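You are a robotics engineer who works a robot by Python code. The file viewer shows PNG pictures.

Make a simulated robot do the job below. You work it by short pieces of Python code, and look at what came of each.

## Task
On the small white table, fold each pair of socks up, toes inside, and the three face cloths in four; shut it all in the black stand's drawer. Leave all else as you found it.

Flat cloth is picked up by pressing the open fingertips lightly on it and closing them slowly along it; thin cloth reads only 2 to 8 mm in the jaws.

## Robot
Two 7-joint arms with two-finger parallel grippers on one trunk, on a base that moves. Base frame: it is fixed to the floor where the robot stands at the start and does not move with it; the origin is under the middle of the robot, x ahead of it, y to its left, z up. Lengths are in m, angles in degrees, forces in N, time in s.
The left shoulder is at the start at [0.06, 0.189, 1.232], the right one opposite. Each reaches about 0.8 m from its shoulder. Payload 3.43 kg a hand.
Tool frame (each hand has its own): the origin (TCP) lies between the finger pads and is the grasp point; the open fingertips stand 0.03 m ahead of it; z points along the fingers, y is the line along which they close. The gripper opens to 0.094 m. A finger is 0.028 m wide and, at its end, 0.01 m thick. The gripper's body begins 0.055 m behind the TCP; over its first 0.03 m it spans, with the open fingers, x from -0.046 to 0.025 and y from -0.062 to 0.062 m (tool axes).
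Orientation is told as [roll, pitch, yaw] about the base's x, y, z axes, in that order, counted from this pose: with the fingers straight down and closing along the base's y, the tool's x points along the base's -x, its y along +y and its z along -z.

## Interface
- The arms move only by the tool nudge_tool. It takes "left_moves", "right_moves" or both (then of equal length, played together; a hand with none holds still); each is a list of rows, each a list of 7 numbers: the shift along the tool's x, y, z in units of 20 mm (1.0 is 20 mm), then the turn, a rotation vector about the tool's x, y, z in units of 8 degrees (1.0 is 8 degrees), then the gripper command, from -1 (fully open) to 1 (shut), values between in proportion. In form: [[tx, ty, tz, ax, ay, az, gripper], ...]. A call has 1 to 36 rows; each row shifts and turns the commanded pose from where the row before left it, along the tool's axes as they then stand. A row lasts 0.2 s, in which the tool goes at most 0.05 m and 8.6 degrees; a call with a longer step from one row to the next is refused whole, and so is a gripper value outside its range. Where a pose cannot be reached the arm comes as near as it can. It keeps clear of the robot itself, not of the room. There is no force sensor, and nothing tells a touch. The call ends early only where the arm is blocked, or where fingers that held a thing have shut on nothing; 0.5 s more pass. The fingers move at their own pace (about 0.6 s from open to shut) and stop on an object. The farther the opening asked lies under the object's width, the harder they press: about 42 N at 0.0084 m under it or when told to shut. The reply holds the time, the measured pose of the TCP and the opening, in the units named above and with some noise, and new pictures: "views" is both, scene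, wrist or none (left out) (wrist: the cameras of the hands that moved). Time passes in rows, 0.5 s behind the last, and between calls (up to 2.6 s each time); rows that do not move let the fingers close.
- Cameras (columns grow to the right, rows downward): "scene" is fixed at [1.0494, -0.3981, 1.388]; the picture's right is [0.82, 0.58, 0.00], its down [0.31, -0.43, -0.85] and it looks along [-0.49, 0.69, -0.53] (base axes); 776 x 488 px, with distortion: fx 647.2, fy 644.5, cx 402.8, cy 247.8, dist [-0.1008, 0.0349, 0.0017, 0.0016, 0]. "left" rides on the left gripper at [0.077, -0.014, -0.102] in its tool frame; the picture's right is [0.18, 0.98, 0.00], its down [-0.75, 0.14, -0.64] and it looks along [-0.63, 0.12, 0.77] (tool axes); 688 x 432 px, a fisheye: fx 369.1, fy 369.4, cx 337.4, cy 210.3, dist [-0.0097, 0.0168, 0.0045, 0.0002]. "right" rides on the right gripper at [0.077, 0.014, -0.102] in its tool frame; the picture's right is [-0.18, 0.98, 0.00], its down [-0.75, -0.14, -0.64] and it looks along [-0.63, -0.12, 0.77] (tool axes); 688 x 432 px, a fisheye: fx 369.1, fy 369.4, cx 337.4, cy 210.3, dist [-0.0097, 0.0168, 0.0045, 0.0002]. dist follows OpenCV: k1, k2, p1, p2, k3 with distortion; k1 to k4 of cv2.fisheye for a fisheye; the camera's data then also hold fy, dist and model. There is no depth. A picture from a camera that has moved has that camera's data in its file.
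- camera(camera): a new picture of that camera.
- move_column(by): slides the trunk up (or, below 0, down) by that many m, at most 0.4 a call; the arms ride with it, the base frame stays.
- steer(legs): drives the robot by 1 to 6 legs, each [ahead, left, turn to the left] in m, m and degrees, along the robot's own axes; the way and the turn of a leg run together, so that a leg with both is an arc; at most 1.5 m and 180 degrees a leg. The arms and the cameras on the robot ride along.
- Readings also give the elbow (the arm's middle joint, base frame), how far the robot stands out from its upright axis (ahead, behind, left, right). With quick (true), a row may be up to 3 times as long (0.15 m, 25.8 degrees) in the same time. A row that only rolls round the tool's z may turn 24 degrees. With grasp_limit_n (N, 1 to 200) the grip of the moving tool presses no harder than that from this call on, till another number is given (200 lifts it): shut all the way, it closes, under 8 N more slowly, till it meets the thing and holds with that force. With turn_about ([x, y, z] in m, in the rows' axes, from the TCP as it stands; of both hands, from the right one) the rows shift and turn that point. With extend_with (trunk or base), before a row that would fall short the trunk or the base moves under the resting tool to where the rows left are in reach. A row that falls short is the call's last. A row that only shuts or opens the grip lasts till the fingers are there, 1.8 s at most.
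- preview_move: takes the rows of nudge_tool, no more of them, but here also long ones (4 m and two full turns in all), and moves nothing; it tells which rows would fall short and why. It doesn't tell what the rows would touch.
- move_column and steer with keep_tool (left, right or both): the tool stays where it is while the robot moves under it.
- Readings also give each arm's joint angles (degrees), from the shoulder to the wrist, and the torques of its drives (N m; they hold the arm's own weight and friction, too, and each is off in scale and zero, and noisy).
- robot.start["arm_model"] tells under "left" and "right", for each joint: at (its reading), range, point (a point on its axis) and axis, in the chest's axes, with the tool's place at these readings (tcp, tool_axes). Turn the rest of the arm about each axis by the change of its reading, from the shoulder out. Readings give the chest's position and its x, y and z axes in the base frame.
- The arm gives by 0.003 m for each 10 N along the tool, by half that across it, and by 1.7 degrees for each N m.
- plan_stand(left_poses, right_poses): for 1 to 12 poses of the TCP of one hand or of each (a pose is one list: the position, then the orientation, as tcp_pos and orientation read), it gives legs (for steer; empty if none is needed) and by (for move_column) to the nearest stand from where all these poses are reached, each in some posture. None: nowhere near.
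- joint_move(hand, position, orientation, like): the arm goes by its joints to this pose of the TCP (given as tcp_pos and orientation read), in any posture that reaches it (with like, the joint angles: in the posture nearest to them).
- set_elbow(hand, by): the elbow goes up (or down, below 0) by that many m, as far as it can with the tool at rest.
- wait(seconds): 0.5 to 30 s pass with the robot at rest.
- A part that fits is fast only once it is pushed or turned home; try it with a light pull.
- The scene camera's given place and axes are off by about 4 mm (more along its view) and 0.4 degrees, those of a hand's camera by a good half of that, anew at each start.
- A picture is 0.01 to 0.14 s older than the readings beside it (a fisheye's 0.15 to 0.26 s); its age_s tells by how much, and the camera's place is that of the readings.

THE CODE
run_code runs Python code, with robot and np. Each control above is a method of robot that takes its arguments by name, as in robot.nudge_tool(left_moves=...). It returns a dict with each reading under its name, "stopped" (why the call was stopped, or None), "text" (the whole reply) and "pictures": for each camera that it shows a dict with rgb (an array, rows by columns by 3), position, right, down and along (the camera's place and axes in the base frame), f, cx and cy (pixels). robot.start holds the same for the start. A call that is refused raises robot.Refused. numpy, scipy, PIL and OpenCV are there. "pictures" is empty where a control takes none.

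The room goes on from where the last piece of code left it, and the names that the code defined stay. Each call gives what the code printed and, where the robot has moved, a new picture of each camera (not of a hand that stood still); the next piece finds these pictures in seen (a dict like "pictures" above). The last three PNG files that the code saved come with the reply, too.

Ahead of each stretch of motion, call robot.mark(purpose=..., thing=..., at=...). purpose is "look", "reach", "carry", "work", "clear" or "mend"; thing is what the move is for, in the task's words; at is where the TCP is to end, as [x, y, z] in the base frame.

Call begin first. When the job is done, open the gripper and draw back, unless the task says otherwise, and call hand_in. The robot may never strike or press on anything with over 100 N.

Request:
begin()

```text
The code runs in /workdir/runs/start0.
time_s: 0.0
left_tcp_pos: [0.3384, 0.3732, 0.9526]
left_orientation: [0.0, 0.2, -0.3]
left_finger_gap: 0.0941
left_joint angles: [33.4, 32.5, 27.3, 107.6, -0.3, 12.6, -33.5]
left_joint torques: [-0.62, -11.4, -4.05, -2.09, 0.06, -0.06, -0.13]
left_elbow: [0.2598, 0.3208, 1.415]
right_tcp_pos: [0.3526, -0.0199, 1.0209]
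right_orientation: [0.2, -0.4, -0.3]
right_finger_gap: 0.0941
right_joint angles: [-30.0, 22.1, 24.3, 111.0, 0.0, 22.1, 30.3]
right_joint torques: [-0.49, -9.62, -8.11, -3.3, -0.11, -0.1, -0.03]
right_elbow: [0.2321, -0.0901, 1.4631]
trunk travel left (down, up): [-0.804, 0.186]
robot x, y, heading: [0.003, -0.0003, 0.1]
stands out: [0.4, 0.23, 0.44, 0.28]
chest position: [0.0017, 0.0013, 1.2311]
chest axes: [[1.0, 0.0, -0.0014], [0.0, 1.0, -0.0012], [0.0014, 0.0012, 1.0]]
at 0 s; pictures: scene, right, left
```

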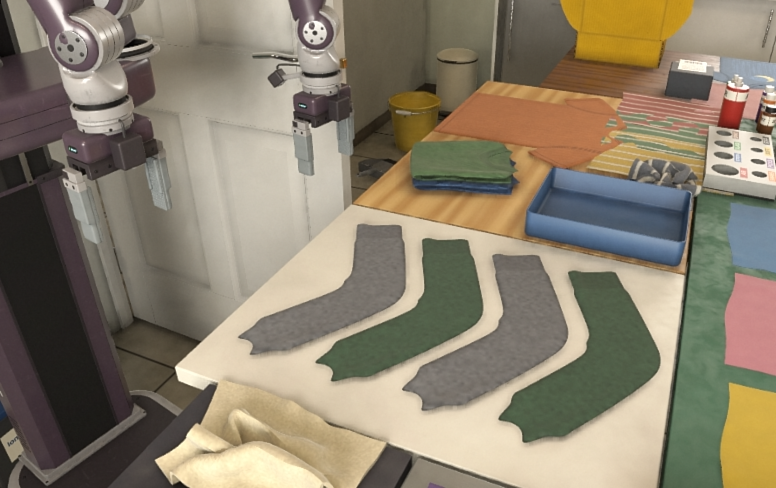

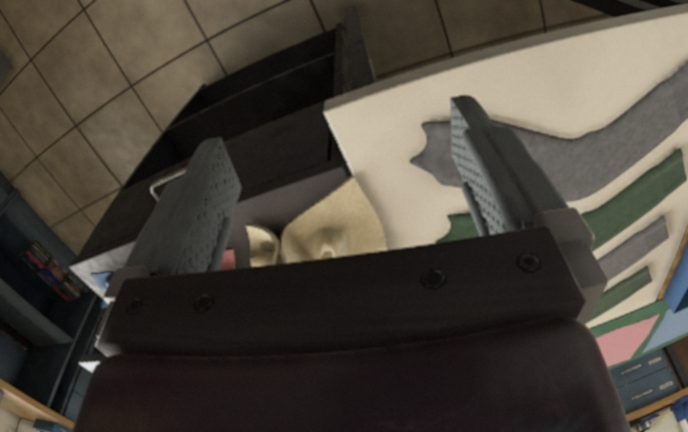

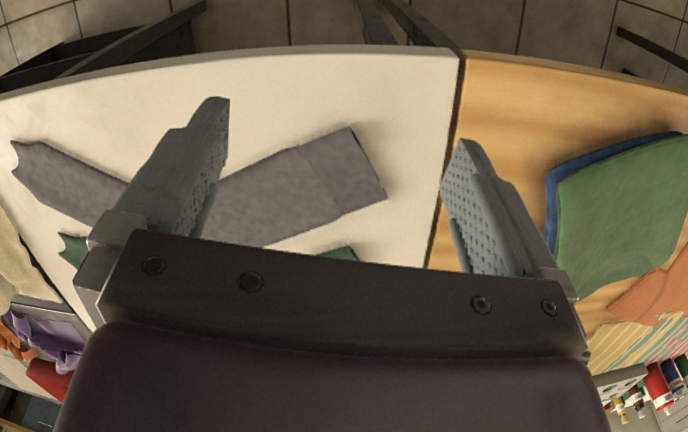

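```python
import numpy as np, cv2, json
from PIL import Image
print(robot.start.keys())
for k,v in robot.start.items():
    if k not in('pictures','text'): print(k, v)
for n,p in robot.start['pictures'].items():
    print(n,{k:(v if k!='rgb' else v.shape) for k,v in p.items()})
P0=robot.start['pictures']
def save(p,name,s=2,box=None):
    im=p['rgb'] if isinstance(p,dict) else p
    if box: im=im[box[1]:box[3],box[0]:box[2]]
    Image.fromarray(cv2.resize(im,None,fx=s,fy=s,interpolation=cv2.INTER_CUBIC)).save(name)
save(P0['scene'],'a.png');save(P0['right'],'b.png');save(P0['left'],'c.png')
```

```text
dict_keys(['stopped', 'text', 'time_s', 'left_tcp_pos', 'left_orientation', 'left_finger_gap', 'left_joint angles', 'left_joint torques', 'left_elbow', 'right_tcp_pos', 'right_orientation', 'right_finger_gap', 'right_joint angles', 'right_joint torques', 'right_elbow', 'trunk travel left (down, up)', 'robot x, y, heading', 'stands out', 'chest position', 'chest axes', 'pictures', 'arm_model'])
stopped None
time_s 0.0
left_tcp_pos [0.3384, 0.3732, 0.9526]
left_orientation [0.0, 0.2, -0.3]
left_finger_gap 0.0941
left_joint angles [33.4, 32.5, 27.3, 107.6, -0.3, 12.6, -33.5]
left_joint torques [-0.62, -11.4, -4.05, -2.09, 0.06, -0.06, -0.13]
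left_elbow [0.2598, 0.3208, 1.415]
right_tcp_pos [0.3526, -0.0199, 1.0209]
right_orientation [0.2, -0.4, -0.3]
right_finger_gap 0.0941
right_joint angles [-30.0, 22.1, 24.3, 111.0, 0.0, 22.1, 30.3]
right_joint torques [-0.49, -9.62, -8.11, -3.3, -0.11, -0.1, -0.03]
right_elbow [0.2321, -0.0901, 1.4631]
trunk travel left (down, up) [-0.804, 0.186]
robot x, y, heading [0.003, -0.0003, 0.1]
stands out [0.4, 0.23, 0.44, 0.28]
chest position [0.0017, 0.0013, 1.2311]
chest axes [[1.0, 0.0, -0.0014], [0.0, 1.0, -0.0012], [0.0014, 0.0012, 1.0]]
arm_model {'left': {'at': [33.45, 32.49, 27.33, 107.64, -0.31, 12.6, -33.47], 'range': [[-129.0, 129.0], [-18.0, 155.0], [-26.0, 95.0], [2.0, 147.0], [-164.0, 164.0], [-115.0, 55.0], [-172.0, 172.0]], 'point': [[0.0584, 0.1875, -0.0993], [0.0583, 0.1874, 0.0007], [0.1293, 0.2343, 0.1348], [0.2583, 0.3195, 0.1849], [0.3023, 0.3486, 0.108], [0.3359, 0.3708, -0.0715], [0.3358, 0.3709, -0.1415]], 'axis': [[-0.0014, -0.0012, 1.0], [-0.5512, 0.8344, 0.0002], [-0.5512, 0.8344, 0.0002], [-0.5512, 0.8344, 0.0002], [-0.1825, -0.1208, 0.9758], [-0.5468, 0.8373, 0.0014], [0.0001, -0.0016, 1.0]], 'slides': [False, False, False, False, False, False, False], 'tcp': [0.3358, 0.3711, -0.2765], 'tool_axes': [[-1.0, 0.0057, 0.0001], [0.0057, 1.0, 0.0016], [-0.0001, 0.0016, -1.0]]}, 'right': {'at': [-29.97, 22.06, 24.34, 111.03, -0.03, 22.08, 30.29], 'range': [[-129.0, 129.0], [-18.0, 155.0], [-26.0, 95.0], [2.0, 147.0], [-164.0, 164.0], [-115.0, 55.0], [-172.0, 172.0]], 'point': [[0.0584, -0.1901, -0.0997], [0.0583, -0.1903, 0.0003], [0.1098, -0.1606, 0.1475], [0.23, -0.0914, 0.2321], [0.2866, -0.0587, 0.1656], [0.3479, -0.0232, -0.0041], [0.3486, -0.0229, -0.0741]], 'axis': [[0.0014, 0.0012, -1.0], [-0.4995, 0.8663, 0.0003], [-0.4995, 0.8663, 0.0003], [-0.4995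, 0.8663, 0.0003], [0.3337, 0.1928, -0.9227], [-0.4999, 0.8661, 0.0001], [0.0089, 0.0053, -0.9999]], 'slides': [False, False, False, False, False, False, False], 'tcp': [0.3498, -0.0221, -0.2091], 'tool_axes': [[-0.9999, 0.0052, -0.0089], [0.0052, 1.0, 0.0054], [0.0089, 0.0053, -0.9999]]}}
scene {'position': array([ 1.0494, -0.3981,  1.388 ]), 'right': array([0.8157, 0.5785, 0.    ]), 'down': array([ 0.3051, -0.4303, -0.8496]), 'along': array([-0.4914,  0.693 , -0.5275]), 'f': 647.2, 'cx': 402.8, 'cy': 247.8, 'fy': 644.5, 'dist': array([-0.1008,  0.0349,  0.0017,  0.0016,  0.    ]), 'model': 'radial', 'age_s': 0.094, 'rgb': (488, 776, 3)}
right {'position': array([ 0.2755, -0.0055,  1.1233]), 'right': array([0.1892, 0.9819, 0.0044]), 'down': array([ 0.7493, -0.1473,  0.6456]), 'along': array([ 0.6346, -0.1189, -0.7637]), 'f': 369.1, 'cx': 337.4, 'cy': 210.3, 'fy': 369.4, 'dist': array([-0.0097,  0.0168,  0.0045,  0.0002]), 'model': 'fisheye', 'age_s': 0.179, 'rgb': (432, 688, 3)}
left {'position': array([0.2628, 0.3595, 1.0542]), 'right': array([-1.785e-01,  9.839e-01,  1.000e-04]), 'down': array([0.7566, 0.1371, 0.6393]), 'along': array([ 0.629 ,  0.1143, -0.769 ]), 'f': 369.1, 'cx': 337.4, 'cy': 210.3, 'fy': 369.4, 'dist': array([-0.0097,  0.0168,  0.0045,  0.0002]), 'model': 'fisheye', 'age_s': 0.194, 'rgb': (432, 688, 3)}
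at 0 s; pictures: a.png, b.png, c.png
```

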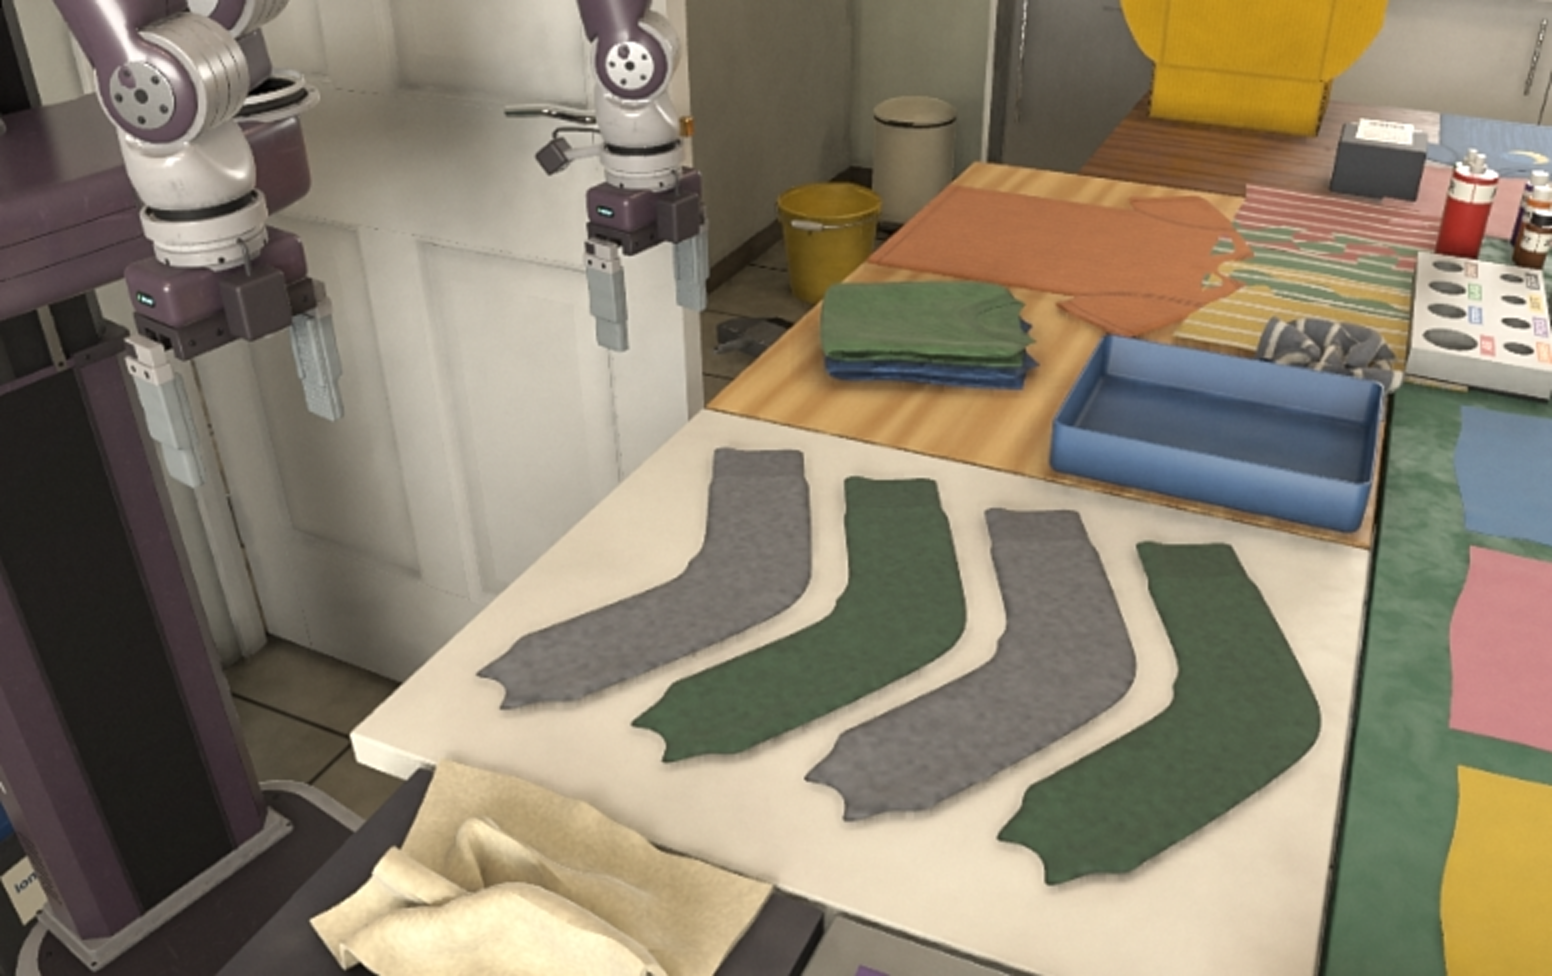

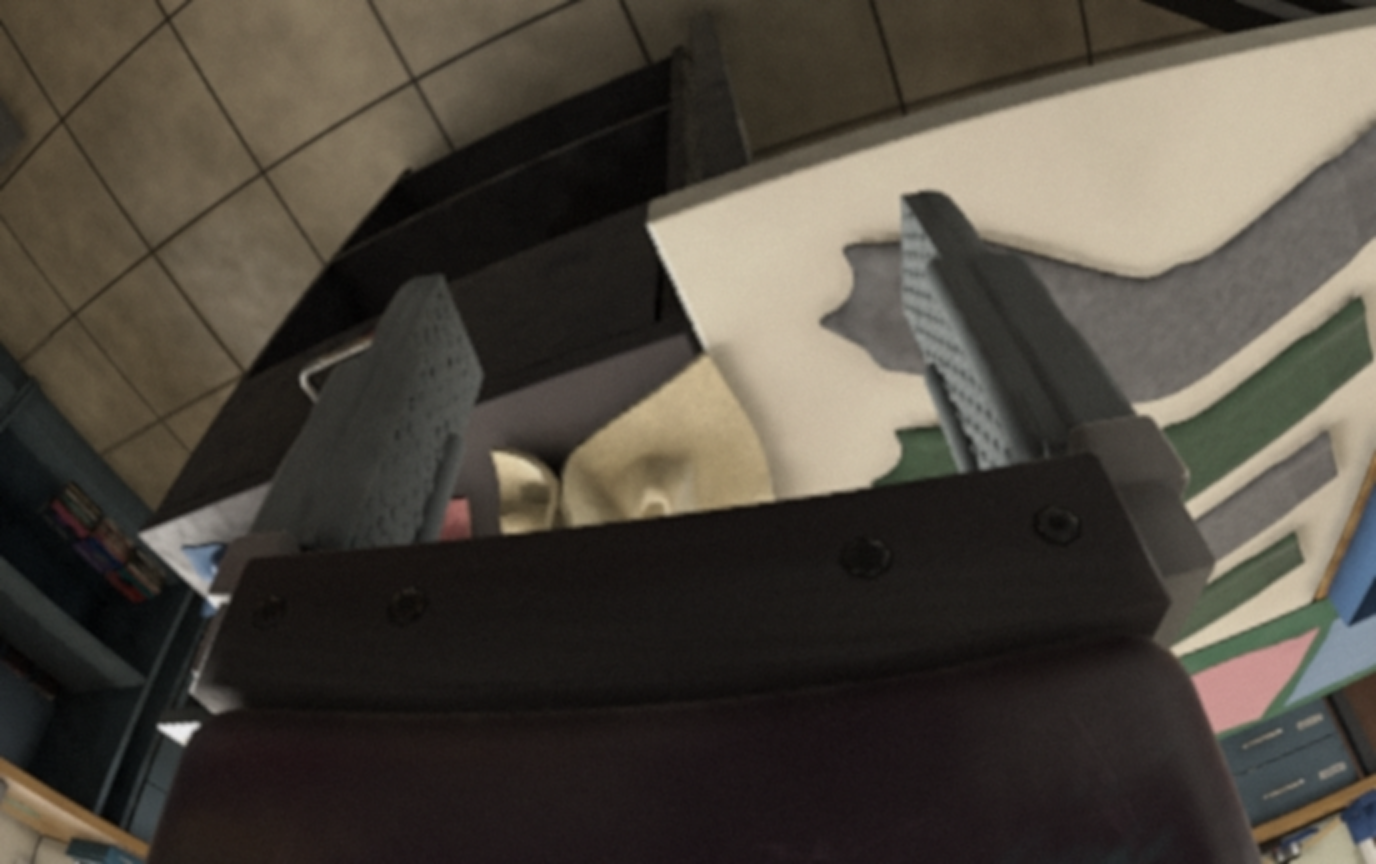

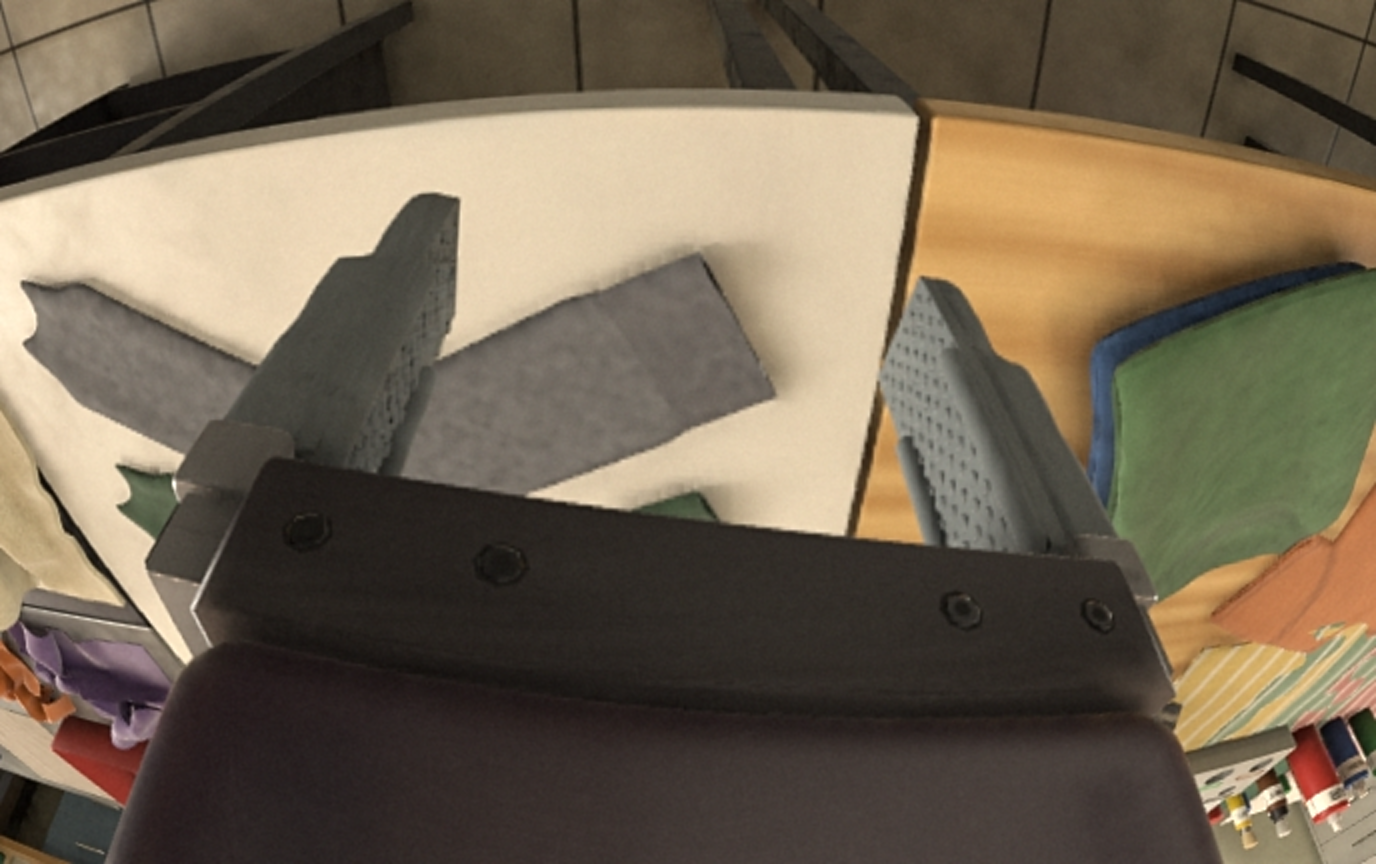

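```python
from scipy.spatial.transform import Rotation as Rot
def ray(p,uv):
    uv=np.asarray(uv,float).reshape(-1,1,2)
    K=np.array([[p['f'],0,p['cx']],[0,p['fy'],p['cy']],[0,0,1]])
    if p['model']=='fisheye':
        x=(uv[:,0,0]-p['cx'])/p['f']; y=(uv[:,0,1]-p['cy'])/p['fy']
        td=np.hypot(x,y); t=td.copy(); k=p['dist']
        for _ in range(20):
            f=t*(1+k[0]*t**2+k[1]*t**4+k[2]*t**6+k[3]*t**8)-td
            df=1+3*k[0]*t**2+5*k[1]*t**4+7*k[2]*t**6+9*k[3]*t**8
            t=t-f/df
        s=np.sin(t)/np.maximum(td,1e-9)
        d=np.stack([x*s,y*s,np.cos(t)],1)
    else:
        n=cv2.undistortPoints(uv,K,np.array(p['dist'])).reshape(-1,2)
        d=np.c_[n,np.ones(len(n))]
    R=np.stack([p['right'],p['down'],p['along']],1)
    d=d@R.T
    return d/np.linalg.norm(d,axis=1,keepdims=True)
def proj(p,X):
    X=np.asarray(X,float).reshape(-1,3)
    R=np.stack([p['right'],p['down'],p['along']],1)
    c=(X-p['position'])@R
    k=p['dist']
    if p['model']=='fisheye':
        r=np.hypot(c[:,0],c[:,1]); t=np.arctan2(r,c[:,2])
        td=t*(1+k[0]*t**2+k[1]*t**4+k[2]*t**6+k[3]*t**8)
        x=c[:,0]/np.maximum(r,1e-9)*td; y=c[:,1]/np.maximum(r,1e-9)*td
    else:
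        a=c[:,0]/c[:,2]; b=c[:,1]/c[:,2]; r2=a*a+b*b
        f=1+k[0]*r2+k[1]*r2**2+k[4]*r2**3
        x=a*f+2*k[2]*a*b+k[3]*(r2+2*a*a); y=b*f+k[2]*(r2+2*b*b)+2*k[3]*a*b
        x=np.where(c[:,2]>0,x,1e3)
    return np.stack([x*p['f']+p['cx'],y*p['fy']+p['cy']],1)
def onz(p,uv,z):
    d=ray(p,uv); t=(z-p['position'][2])/d[:,2]
    return p['position']+d*t[:,None]
def tri(*obs):
    A=np.zeros((3,3));b=np.zeros(3);L=[]
    for p,uv in obs:
        d=ray(p,uv)[0];M=np.eye(3)-np.outer(d,d);A+=M;b+=M@p['position'];L.append((M,p['position']))
    X=np.linalg.solve(A,b)
    return X.round(4),[round(float(np.linalg.norm(M@(X-o))),4) for M,o in L]
S,Rr,Ll=P0['scene'],P0['right'],P0['left']
h=lambda u,v:((u-0.5)/2,(v-0.5)/2)
print('corner NR',tri((S,h(352,735)),(Rr,h(648,224))))
print('corner NL',tri((S,h(704,410)),(Ll,h(918,116))))
print('cuff a',tri((S,h(715,448)),(Ll,h(701,254))))
print('cuff b',tri((S,h(802,451)),(Ll,h(775,397))))
print('toe a',tri((S,h(477,675)),(Ll,h(22,282)),(Rr,h(844,247))))
print('toe b',tri((S,h(503,708)),(Ll,h(23,344)),(Rr,h(820,322))))
print('green toe',tri((S,h(632,723)),(Ll,h(117,465)),(Rr,h(897,430))))
print('beige corner',tri((S,h(441,762)),(Rr,h(706,354))))
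def ortho(p,z,x0,x1,y0,y1,res=0.001,grid=0.05):
    # up = +x, left = +y
    xs=np.arange(x1,x0,-res); ys=np.arange(y1,y0,-res)
    XX,YY=np.meshgrid(xs,ys,indexing='ij')
    uv=proj(p,np.c_[XX.ravel(),YY.ravel(),np.full(XX.size,z)]).astype(np.float32)
    im=cv2.remap(p['rgb'],uv[:,0].reshape(XX.shape),uv[:,1].reshape(XX.shape),cv2.INTER_CUBIC)
    im=np.ascontiguousarray(im)
    if grid:
        ov=im.copy()
        for x in np.arange(np.ceil(x0/grid-1e-6)*grid,x1,grid):
            r=int(round((x1-x)/res)); cv2.line(ov,(0,r),(im.shape[1],r),(0,255,255),1)
        for y in np.arange(np.ceil(y0/grid-1e-6)*grid,y1,grid):
            c=int(round((y1-y)/res)); cv2.line(ov,(c,0),(c,im.shape[0]),(0,255,255),1)
        im=cv2.addWeighted(im,0.75,ov,0.25,0)
        for x in np.arange(np.ceil(x0/grid-1e-6)*grid,x1,grid):
            r=int(round((x1-x)/res)); cv2.putText(im,'%.2f'%x,(2,r-2),0,0.4,(255,0,0),1)
        for y in np.arange(np.ceil(y0/grid-1e-6)*grid,y1,grid):
            c=int(round((y1-y)/res)); cv2.putText(im,'%.2f'%y,(c+2,12),0,0.4,(255,0,0),1)
    return im
```

```text
corner NR (array([ 0.423 , -0.0467,  0.794 ]), [0.0008, 0.0008])
corner NL (array([0.3171, 0.4613, 0.7899]), [0.0002, 0.0002])
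cuff a (array([0.3866, 0.3921, 0.8016]), [0.0003, 0.0003])
cuff b (array([0.4512, 0.4387, 0.7979]), [0.0003, 0.0003])
toe a (array([0.4467, 0.0461, 0.7965]), [0.0008, 0.0041, 0.0045])
toe b (array([0.4884, 0.0305, 0.7977]), [0.001, 0.0049, 0.0044])
green toe (array([0.5723, 0.0717, 0.798 ]), [0.0006, 0.0043, 0.0047])
beige corner (array([ 0.4996, -0.0321,  0.8013]), [0.0015, 0.0015])
at 0 s; pictures: none, as the robot has not moved
```

```python
ZT=0.793
Image.fromarray(ortho(S,ZT,0.25,1.05,-0.35,0.75)).save('a.png')
r=dict(Rr); r['rgb']=np.clip((Rr['rgb']/255.)**0.5*255,0,255).astype(np.uint8)
Image.fromarray(ortho(r,ZT,0.25,1.05,-0.85,0.25)).save('b.png')
save(r['rgb'][::-1,::-1],'c.png',2)
```

```text
at 0 s; pictures: a.png, b.png, c.png
```

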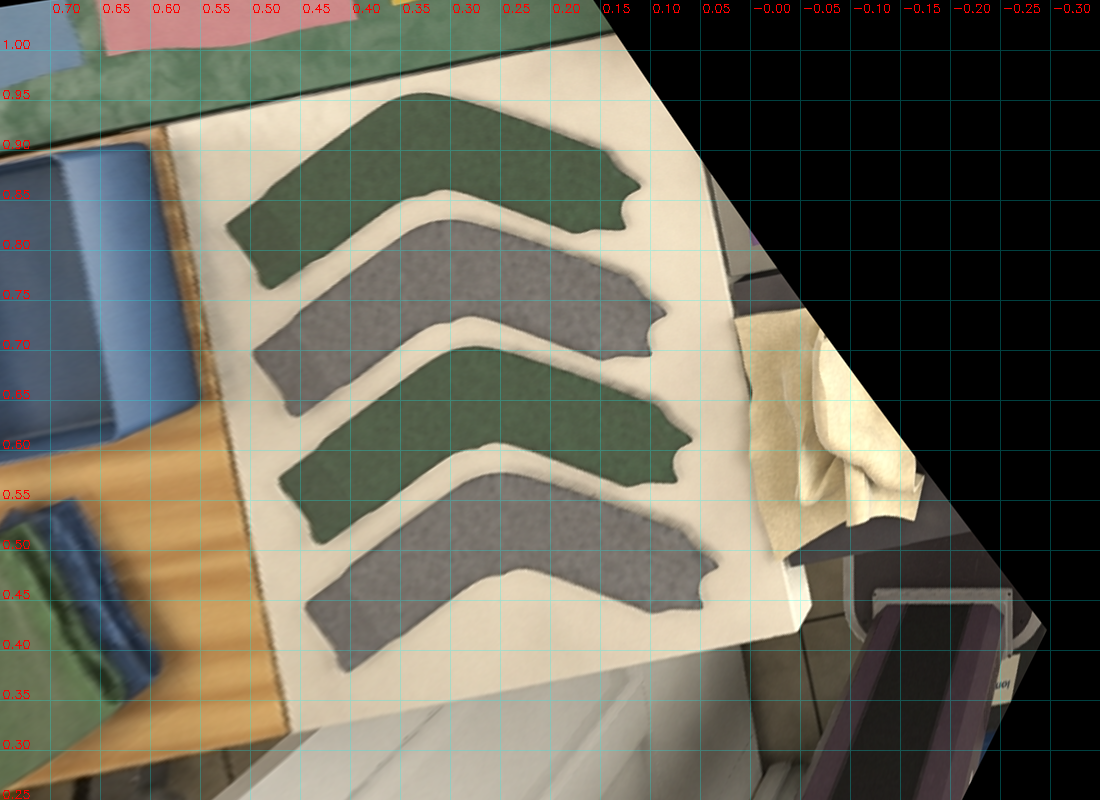

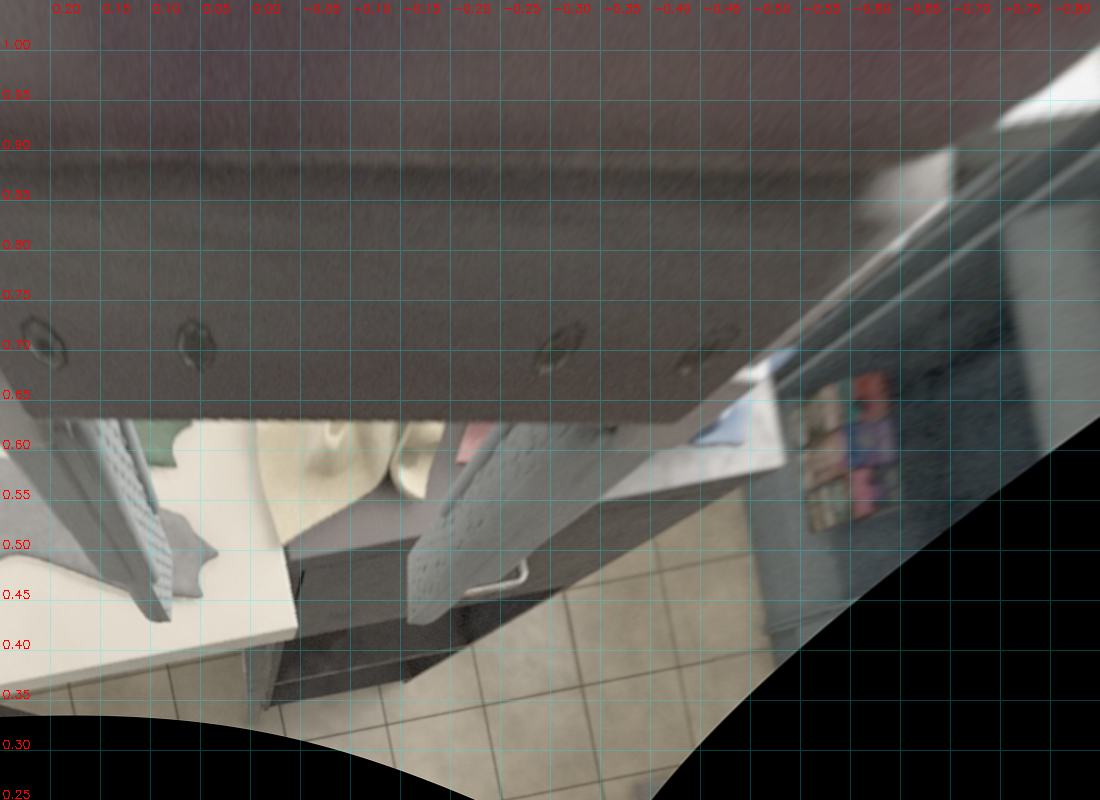

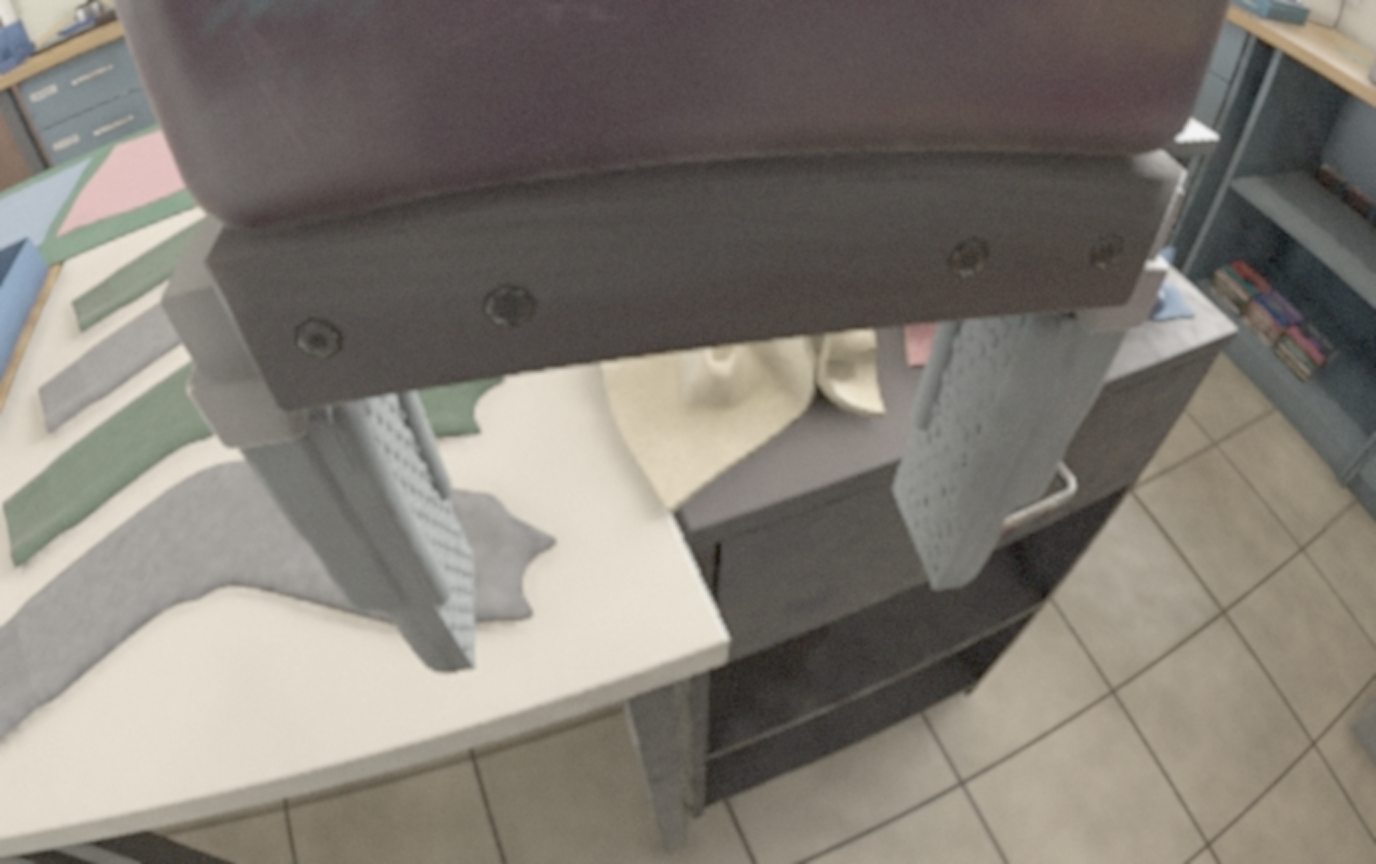

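```python
g=lambda im,e=0.55:np.clip((im/255.)**e*255,0,255).astype(np.uint8)
save(g(S['rgb']),'a.png',5,(0,280,260,488))
C0=np.array([0.423,-0.0467]); C1=np.array([0.3171,0.4613])
ev=(C1-C0)/np.linalg.norm(C1-C0); eu=np.array([ev[1],-ev[0]]); TH=np.degrees(np.arctan2(eu[1],eu[0]))
print(TH,np.linalg.norm(C1-C0))
def W(u,v,z=0.793):
    p=C0+u*eu+v*ev; return np.array([p[0],p[1],z])
def UV(X):
    X=np.asarray(X,float); d=X[...,:2]-C0
    return np.concatenate([np.stack([d@eu,d@ev],-1),X[...,2:]],-1).round(4)
print('robot',UV([0,0,0]))
print('leg NR foot',UV(onz(Rr,h(708,14),0)),UV(onz(Ll,h(410,8),0)))
print('stand foot L',UV(onz(Rr,h(682,48),0)),'stand foot R',UV(onz(Rr,h(408,172),0)))
print('stand top FR',UV(onz(Rr,h(140,533),0.79)),'FL',UV(onz(Rr,h(698,335),0.79)))
for z in (0.15,0.2,0.25,0.3,0.35):
    print(z,onz(S,[(140,390),(165,397),(180,412),(146,410),(45,487),(18,460),(10,480)],z)[:,:2].round(3).tolist())
print(robot.plan_stand.__doc__)
```

```text
11.775495098489815 0.5189208128414199
robot [-0.4046  0.132   0.    ]
leg NR foot [[0.0408 0.0538 0.    ]] [[0.0331 0.0523 0.    ]]
stand foot L [[ 0.0757 -0.0019  0.    ]] stand foot R [[ 0.0717 -0.491   0.    ]]
stand top FR [[ 0.0616 -0.51    0.79  ]] FL [[ 0.0731 -0.0021  0.79  ]]
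0.15 [[-0.262, 0.215], [-0.184, 0.24], [-0.107, 0.229], [-0.186, 0.179], [-0.173, -0.119], [-0.302, -0.118], [-0.26, -0.16]]
0.2 [[-0.209, 0.19], [-0.135, 0.214], [-0.061, 0.203], [-0.136, 0.156], [-0.123, -0.13], [-0.248, -0.129], [-0.207, -0.17]]
0.25 [[-0.156, 0.165], [-0.085, 0.188], [-0.014, 0.178], [-0.086, 0.132], [-0.074, -0.142], [-0.193, -0.14], [-0.154, -0.18]]
0.3 [[-0.103, 0.141], [-0.035, 0.162], [0.033, 0.153], [-0.036, 0.109], [-0.024, -0.153], [-0.138, -0.152], [-0.101, -0.189]]
0.35 [[-0.05, 0.116], [0.015, 0.137], [0.08, 0.127], [0.014, 0.086], [0.025, -0.164], [-0.084, -0.163], [-0.048, -0.199]]
None
at 0 s; pictures: a.png
```

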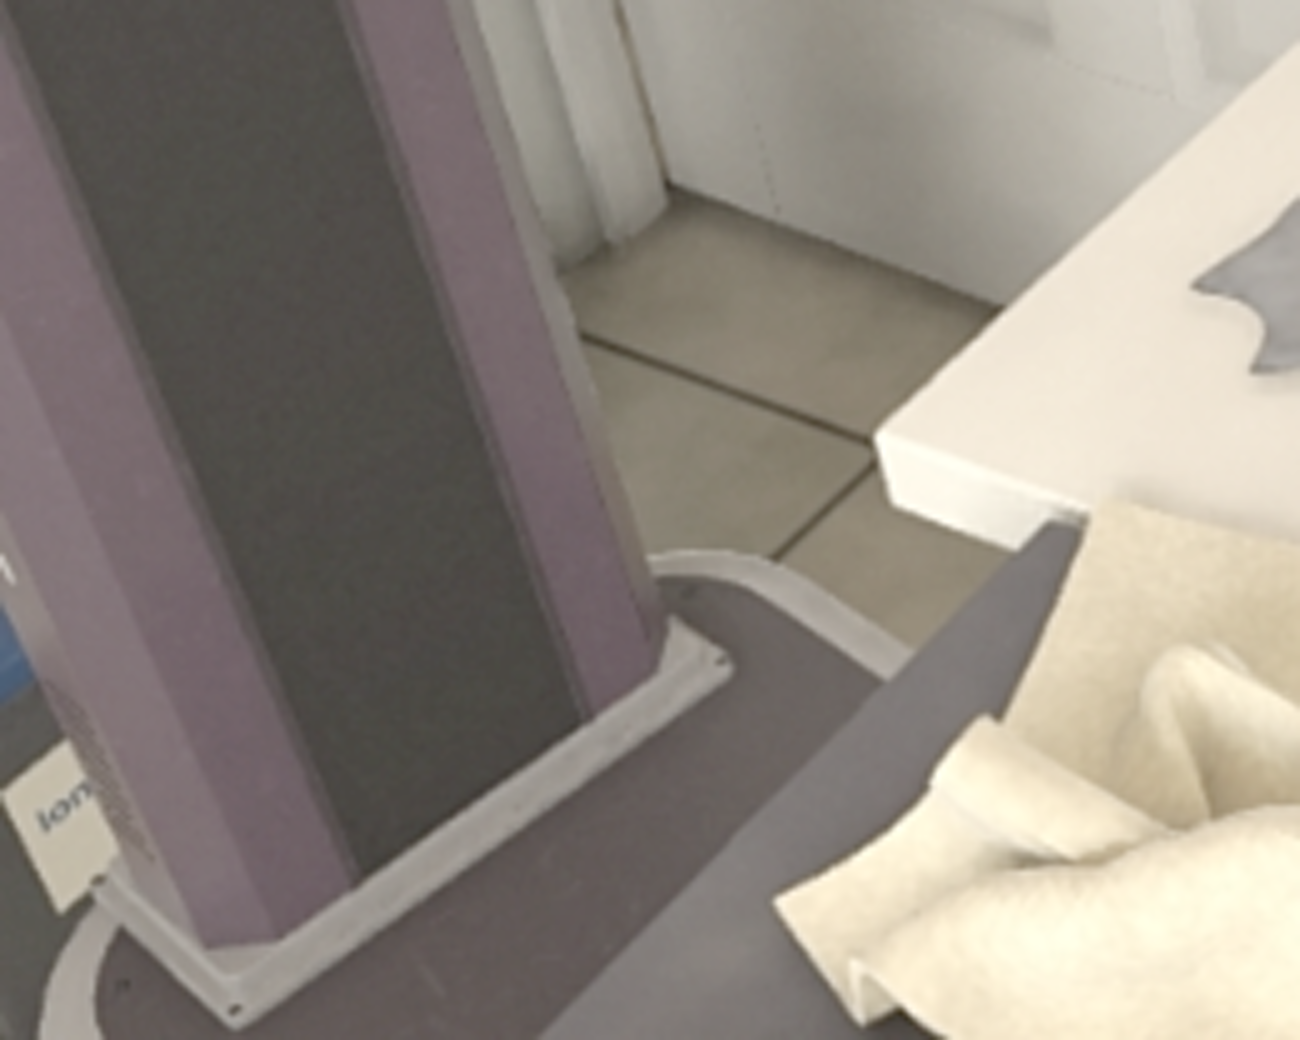

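```python
from scipy.optimize import least_squares
AM=robot.start['arm_model']
R0=np.diag([-1.,1,-1])
def o2R(o): return Rot.from_euler('xyz',o,degrees=True).as_matrix()@R0
def R2o(R): return Rot.from_matrix(R@R0.T).as_euler('xyz',degrees=True)
def fk(hand,q,pts=False):
    m=AM[hand]; R=np.eye(3); t=np.zeros(3); P=[]
    for i in range(7):
        a=np.array(m['axis'][i]);a/=np.linalg.norm(a);p=np.array(m['point'][i])
        P.append(R@p+t)
        Ri=Rot.from_rotvec(a*np.radians(q[i]-m['at'][i])).as_matrix()
        t=t+R@(p-Ri@p); R=R@Ri
    T=np.array(m['tool_axes']).T
    if pts: return np.array(P+[R@np.array(m['tcp'])+t])
    return R@np.array(m['tcp'])+t, R@T
def ik(hand,p,R,base,q0=None,marg=2):
    # base=(x,y,heading,chest z)
    Rb=Rot.from_euler('z',base[2],degrees=True).as_matrix()
    pc=Rb.T@(np.array(p)-np.array([base[0],base[1],base[3]])); Rc=Rb.T@R
    rg=np.array(AM[hand]['range']); q0=np.array(AM[hand]['at'] if q0 is None else q0,float)
    q0=np.clip(q0,rg[:,0]+marg+.1,rg[:,1]-marg-.1)
    def f(q):
        a,B=fk(hand,q)
        return np.r_[(a-pc)*1000,np.degrees(Rot.from_matrix(B@Rc.T).as_rotvec())*3,(q-q0)*0.003]
    s=least_squares(f,q0,bounds=(rg[:,0]+marg,rg[:,1]-marg))
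    return s.x.round(1),round(float(np.linalg.norm(s.fun[:3])),1),round(float(np.linalg.norm(s.fun[3:6])/3),1)
def TR(yaw=0,tilt=0,roll=0):
    # table-aligned: yaw about z from the table's u; tilt>0: fingers point toward the hand's forward; roll>0: fingers point to the hand's left
    return (Rot.from_euler('z',TH+yaw,degrees=True)*Rot.from_euler('y',-tilt,degrees=True)*Rot.from_euler('x',roll,degrees=True)).as_matrix()@R0
def B(u,v,hd=0,z=1.231):
    p=W(u,v); return (p[0],p[1],TH+hd,z)
for cz in (1.231,1.15,1.1):
  for tilt in (0,20,30):
    print(cz,tilt,ik('left',W(0.48,0.43,0.82),TR(20,tilt),B(-0.26,0.26,0,cz)),ik('right',W(0.46,0.11,0.82),TR(-20,tilt),B(-0.26,0.26,0,cz)))
  print(' near',ik('left',W(0.09,0.43,0.82),TR(20,25),B(-0.26,0.26,0,cz)),ik('right',W(0.07,0.11,0.82),TR(-20,25),B(-0.26,0.26,0,cz)))
def sockmask(p):
    im=ortho(p,0.796,0.3,1.0,-0.05,0.6,grid=0)
    return im
def orthoT(p,z,u0,u1,v0,v1,res=0.001,grid=0.05,gam=None):
    us=np.arange(u1,u0,-res); vs=np.arange(v1,v0,-res)
    UU,VV=np.meshgrid(us,vs,indexing='ij')
    X=C0+UU.reshape(-1,1)*eu+VV.reshape(-1,1)*ev
    uv=proj(p,np.c_[X,np.full(len(X),z)]).astype(np.float32)
    src=p['rgb'] if gam is None else g(p['rgb'],gam)
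    im=np.ascontiguousarray(cv2.remap(src,uv[:,0].reshape(UU.shape),uv[:,1].reshape(UU.shape),cv2.INTER_CUBIC))
    if grid:
        ov=im.copy()
        U_=np.arange(np.ceil(u0/grid-1e-6)*grid,u1,grid);V_=np.arange(np.ceil(v0/grid-1e-6)*grid,v1,grid)
        for x in U_: r=int(round((u1-x)/res)); cv2.line(ov,(0,r),(im.shape[1],r),(0,255,255),1)
        for y in V_: c=int(round((v1-y)/res)); cv2.line(ov,(c,0),(c,im.shape[0]),(0,255,255),1)
        im=cv2.addWeighted(im,0.78,ov,0.22,0)
        for x in U_: r=int(round((u1-x)/res)); cv2.putText(im,'%.2f'%x,(2,r-2),0,0.42,(255,0,0),1)
        for y in V_: c=int(round((v1-y)/res)); cv2.putText(im,'%.2f'%y,(c+2,12),0,0.42,(255,0,0),1)
    return im
def sv(im,n): Image.fromarray(im).save(n)
sv(orthoT(S,0.797,-0.03,0.65,-0.05,0.57,res=0.0006),'a.png')
```

```text
1.231 0 (array([-1.500e+00,  1.095e+02, -1.230e+01,  1.960e+01,  1.000e-01,
        4.460e+01,  2.150e+01]), 59.6, 18.6) (array([-3.500e+00,  1.095e+02, -1.230e+01,  1.960e+01, -1.000e-01,
        4.730e+01,  2.350e+01]), 49.3, 16.0)
1.231 20 (array([ -3.5, 111.6, -12.3,  19.6, -11.9,  33.8,  31. ]), 36.3, 9.5) (array([ -5.8, 111.6, -12.3,  19.6, -13. ,  36.7,  33.9]), 25.4, 7.0)
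1.231 30 (array([ -4.6, 113.2, -12.3,  19.6, -22.8,  28. ,  40.9]), 25.6, 5.8) (array([ -7.2, 113.2, -12.3,  19.6, -24.3,  31.2,  44.3]), 14.4, 3.5)
 near (array([-12.7,  48.2,  52.7,  97.4,  20. , -41.5,  15. ]), 0.0, 0.0) (array([-20.1,  50.2,  50.5, 101.3,  23.2, -43.9,  20.2]), 0.0, 0.0)
1.15 0 (array([-1.500e+00,  1.013e+02, -1.230e+01,  2.170e+01,  1.000e-01,
        5.300e+01,  2.150e+01]), 44.3, 16.4) (array([ -3.5,  99.5, -12.3,  25.7,  -0.1,  53. ,  23.5]), 33.7, 14.2)
1.15 20 (array([  -5.2,  101.9,  -12.3,   24.8,  162. ,  -41.7, -143.8]), 19.5, 7.9) (array([ -6. , 103.6, -12.3,  19.6, -11.3,  48.1,  31.7]), 10.6, 3.5)
1.15 30 (array([  -5. ,  105.1,  -12.3,   19.6,  161.3,  -39.3, -143.8]), 7.5, 2.2) (array([ -7.6,  96.9,  -6.9,  28.6, -23. ,  36.5,  43.1]), 0.0, 0.0)
 near (array([-12.7,  30.2,  51.4, 111.4,  22.5, -36.4,  11.8]), 0.0, 0.0) (array([-20.1,  33.1,  47.9, 116.2,  25.4, -39.5,  17.2]), 0.0, 0.0)
1.1 0 (array([ -1.5,  93.8, -12.3,  28.9,   0.1,  53. ,  21.4]), 36.6, 16.7) (array([ -3.5,  91.6, -12.3,  33.4,  -0.1,  53. ,  23.5]), 28.2, 14.3)
1.1 20 (array([ -3.7,  99. , -12.3,  19.6,  -9.7,  50.9,  27.9]), 14.3, 4.8) (array([ -6.1,  97.5, -12.3,  22.2, -10.7,  53. ,  30.9]), 5.4, 2.0)
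1.1 30 (array([  -5.2,   98.5,  -12.3,   23.2,  162. ,  -44. , -144.7]), 1.5, 0.5) (array([ -7.6,  83.9,  -1.8,  38.6, -24.1,  34.7,  44.5]), 0.0, 0.0)
 near (array([-12.6,  20.4,  47. , 119.8,  25.9, -31.3,   7.7]), 0.0, 0.0) (array([-20.1,  24.6,  41.6, 125.9,  28.4, -35. ,  13.5]), 0.0, 0.0)
at 0 s; pictures: a.png
```

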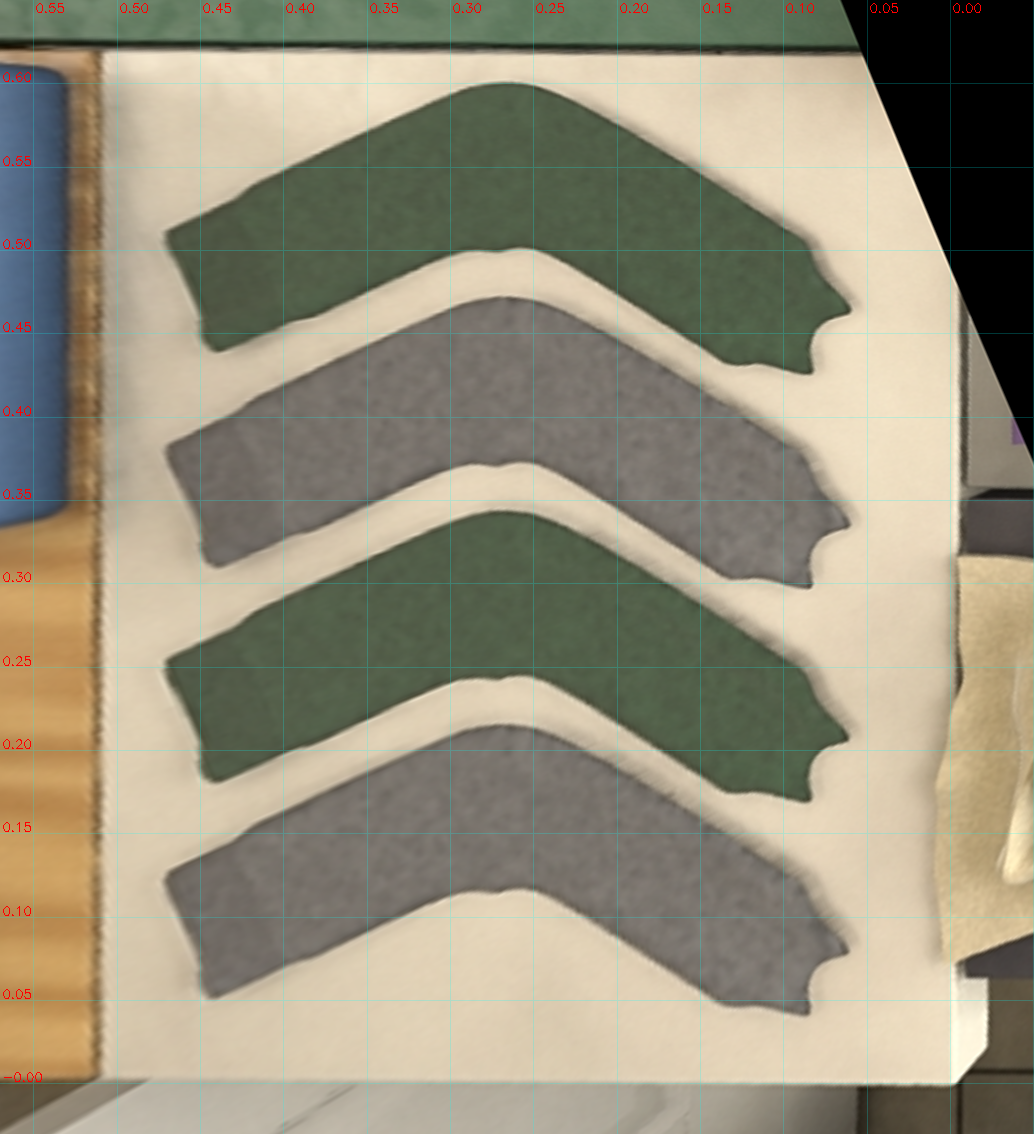

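```python
from scipy.interpolate import PchipInterpolator
np.set_printoptions(suppress=True,linewidth=160)
print('door foot',onz(S,[(133,318),(200,342),(112,334)],0).round(2))
ST=dict(robot.start)
CMD={}
def upd(r):
    for k,v in r.items():
        if k not in('pictures','text'): ST[k]=v
def meas(hd): return np.array(ST[hd+'_tcp_pos']),o2R(ST[hd+'_orientation'])
GR={'left':0.094,'right':0.094}
def sync(hands=('left','right')):
    for hd in hands: CMD[hd]=meas(hd)
sync()
def curbase():
    x,y,t=ST['robot x, y, heading']; return (ST['chest position'][0],ST['chest position'][1],t,ST['chest position'][2])
def rep(r=None):
    if r is not None and r['stopped']: print('STOPPED',r['stopped'])
    for hd in('left','right'):
        p,R=meas(hd)
        print(hd,'uvz',UV(p),'err mm',((UV(p)-UV(CMD[hd][0]))*1000).round(1),'rot err',round(np.degrees(Rot.from_matrix(R@CMD[hd][1].T).magnitude()),1),'gap',ST[hd+'_finger_gap'],'q',ST[hd+'_joint angles'],'tq',ST[hd+'_joint torques'])
    print('t',ST['time_s'],'base',UV([*ST['robot x, y, heading'][:2],0])[:2],round(ST['robot x, y, heading'][2]-TH,1),'chest z',ST['chest position'][2],'out',ST['stands out'])
def legto(u,v,hd=0):
    x,y,t=ST['robot x, y, heading']; p=W(u,v); dt=TH+hd-t
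    a=np.radians(t+dt/2); d=p[:2]-[x,y]
    s=np.sinc(np.radians(dt)/2/np.pi)
    return [float((d@[np.cos(a),np.sin(a)])/s),float((d@[-np.sin(a),np.cos(a)])/s),float(dt)]
def path(hd,keys,N):
    # keys: list of (row, pos, R, opening); None keeps the last
    p0,Rs=CMD[hd]; T=[0];Ps=[p0];Rv=[np.zeros(3)];G=[GR[hd]]
    for k in keys:
        t,p,R,o=k
        T.append(t);Ps.append(Ps[-1] if p is None else np.array(p,float))
        Rv.append(Rv[-1] if R is None else Rot.from_matrix(R@Rs.T).as_rotvec()); G.append(G[-1] if o is None else o)
    if T[-1]<N: T.append(N);Ps.append(Ps[-1]);Rv.append(Rv[-1]);G.append(G[-1])
    ts=np.arange(1,N+1)
    Pt=np.array([np.r_[(p[:2]-C0)@eu,(p[:2]-C0)@ev,p[2]] for p in Ps])
    P=PchipInterpolator(T,Pt)(ts); RV=PchipInterpolator(T,np.array(Rv))(ts); GG=np.interp(ts,T,G)
    return [(W(*P[i]),Rot.from_rotvec(RV[i]).as_matrix()@Rs,GG[i]) for i in range(N)]
def rows(hd,seq):
    p,R=CMD[hd]; out=[]
    for q,Q,o in seq:
        d=R.T@(q-p); rv=np.degrees(Rot.from_matrix(R.T@Q).as_rotvec())
        out.append([*(d/0.02).tolist(),*(rv/8).tolist(),float(np.clip(1-o/0.047,-1,1))]); p,R=q,Q
    return out
def go(L=None,R=None,dry=False,views='none',raw=False,**kw):
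    K={k:v for k,v in(('left',L),('right',R)) if v}
    if raw: SQ=K
    else:
        N=max(v[-1][0] for v in K.values()); SQ={hd:path(hd,v,N) for hd,v in K.items()}
    A={hd+'_moves':rows(hd,s) for hd,s in SQ.items()}
    for k,v in A.items():
        v=np.array(v); ms=np.linalg.norm(v[:,:3],axis=1).max()*0.02; mr=np.linalg.norm(v[:,3:6],axis=1).max()*8
        if dry or ms>0.05 or mr>8.6: print(k,len(v),'max step',round(ms,4),round(mr,1))
    if dry:
        print(robot.preview_move(**A)['text'][:900]); return SQ
    if views!='none': kw['views']=views
    r=robot.nudge_tool(**A,**kw); upd(r)
    for hd,s in SQ.items():
        CMD[hd]=(s[-1][0],s[-1][1]); GR[hd]=s[-1][2]
    rep(r)
    if r['stopped']:
        print(r['text'][:700]); sync(SQ.keys())
    return r
def mark(p,t,at): robot.mark(purpose=p,thing=t,at=[round(float(x),3) for x in at])
leg=legto(-0.235,0.26); print(leg)
mark('reach','socks on the small white table',W(0.118,0.24,1.02))
r=robot.steer(legs=[leg]); upd(r); sync(); rep(r)
```

```text
door foot [[-0.75  0.49  0.  ]
 [-0.45  0.55  0.  ]
 [-0.73  0.4   0.  ]]
[0.1529849076156349, 0.1454016527738682, 11.675495098489815]
left uvz [0.0984 0.6353 0.9516] err mm [0. 0. 0.] rot err 0.0 gap 0.0941 q [33.5, 32.7, 27.2, 107.4, -0.2, 12.8, -33.6] tq [-0.79, -12.43, -3.94, -2.12, 0.03, -0.03, -0.13]
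right uvz [0.1137 0.2421 1.0206] err mm [0. 0. 0.] rot err 0.0 gap 0.0941 q [-30.0, 22.2, 24.3, 110.8, -0.1, 22.3, 30.4] tq [-0.47, -9.89, -8.23, -3.03, -0.07, -0.1, -0.04]
t 2.1 base [-0.2438  0.2588] 0.0 chest z 1.2311 out [0.4, 0.25, 0.44, 0.28]
at 2 s; pictures: scene, right, left
```

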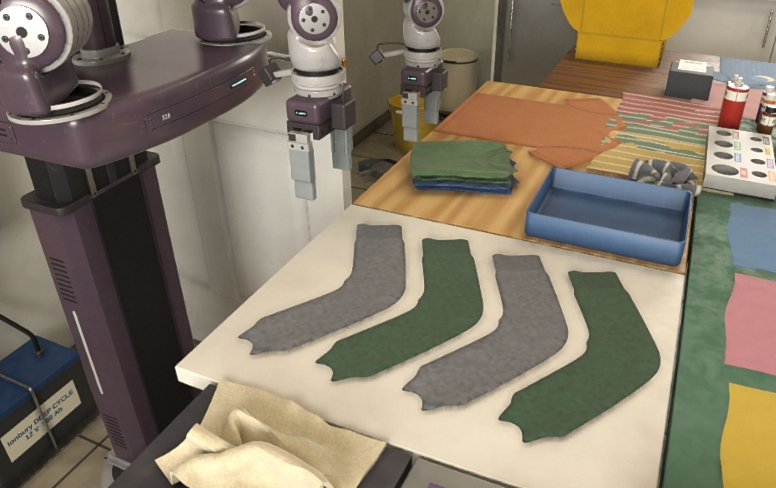

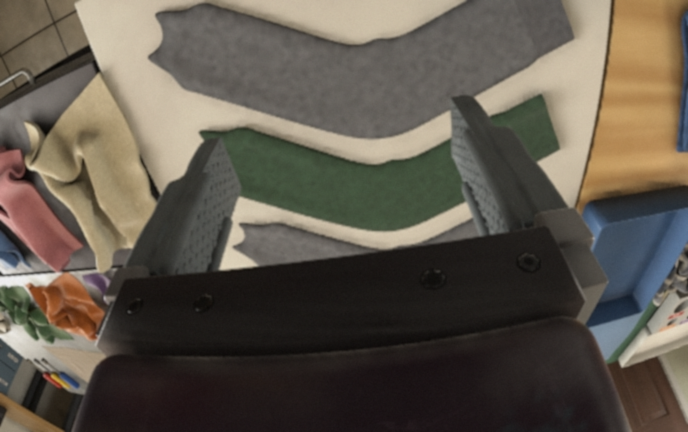

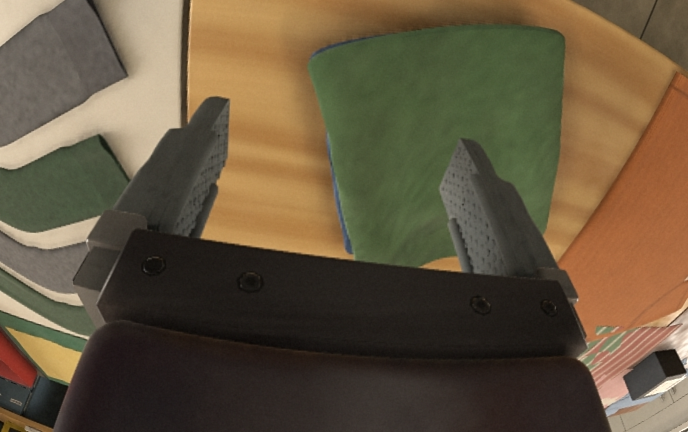

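```python
P1=dict(seen)
save(g(P1['right']['rgb'],0.7)[::-1,::-1],'a.png',2)
sv(np.hstack([orthoT(P1['right'],0.797,-0.03,0.55,-0.05,0.57),orthoT(P1['left'],0.797,-0.03,0.55,-0.05,0.57)]),'b.png')
sv(np.hstack([orthoT(P0['right'],0.797,-0.03,0.55,-0.05,0.57),orthoT(P0['left'],0.797,-0.03,0.55,-0.05,0.57)]),'c.png')
print('L cuff b',tri((Ll,h(775,397)),(P1['left'],(127.5,76.5))))
print('R toe b',tri((Rr,h(820,322)),(P1['right'],(149,57))))
print('R toe a',tri((Rr,h(844,247)),(P1['right'],(155,14))))
print('R beige',tri((Rr,h(706,354)),(P1['right'],(100,73))))
print('R corner',tri((Rr,h(648,224)),(P1['right'],(76,3))))
```

```text
L cuff b (array([0.4528, 0.4395, 0.7949]), [0.0003, 0.0003])
R toe b (array([0.4927, 0.0322, 0.7974]), [0.0009, 0.0009])
R toe a (array([0.4504, 0.0475, 0.7985]), [0.0001, 0.0001])
R beige (array([ 0.5021, -0.0306,  0.7973]), [0.001, 0.001])
R corner (array([ 0.4245, -0.0462,  0.7901]), [0.0006, 0.0006])
at 2 s; pictures: a.png, b.png, c.png
```

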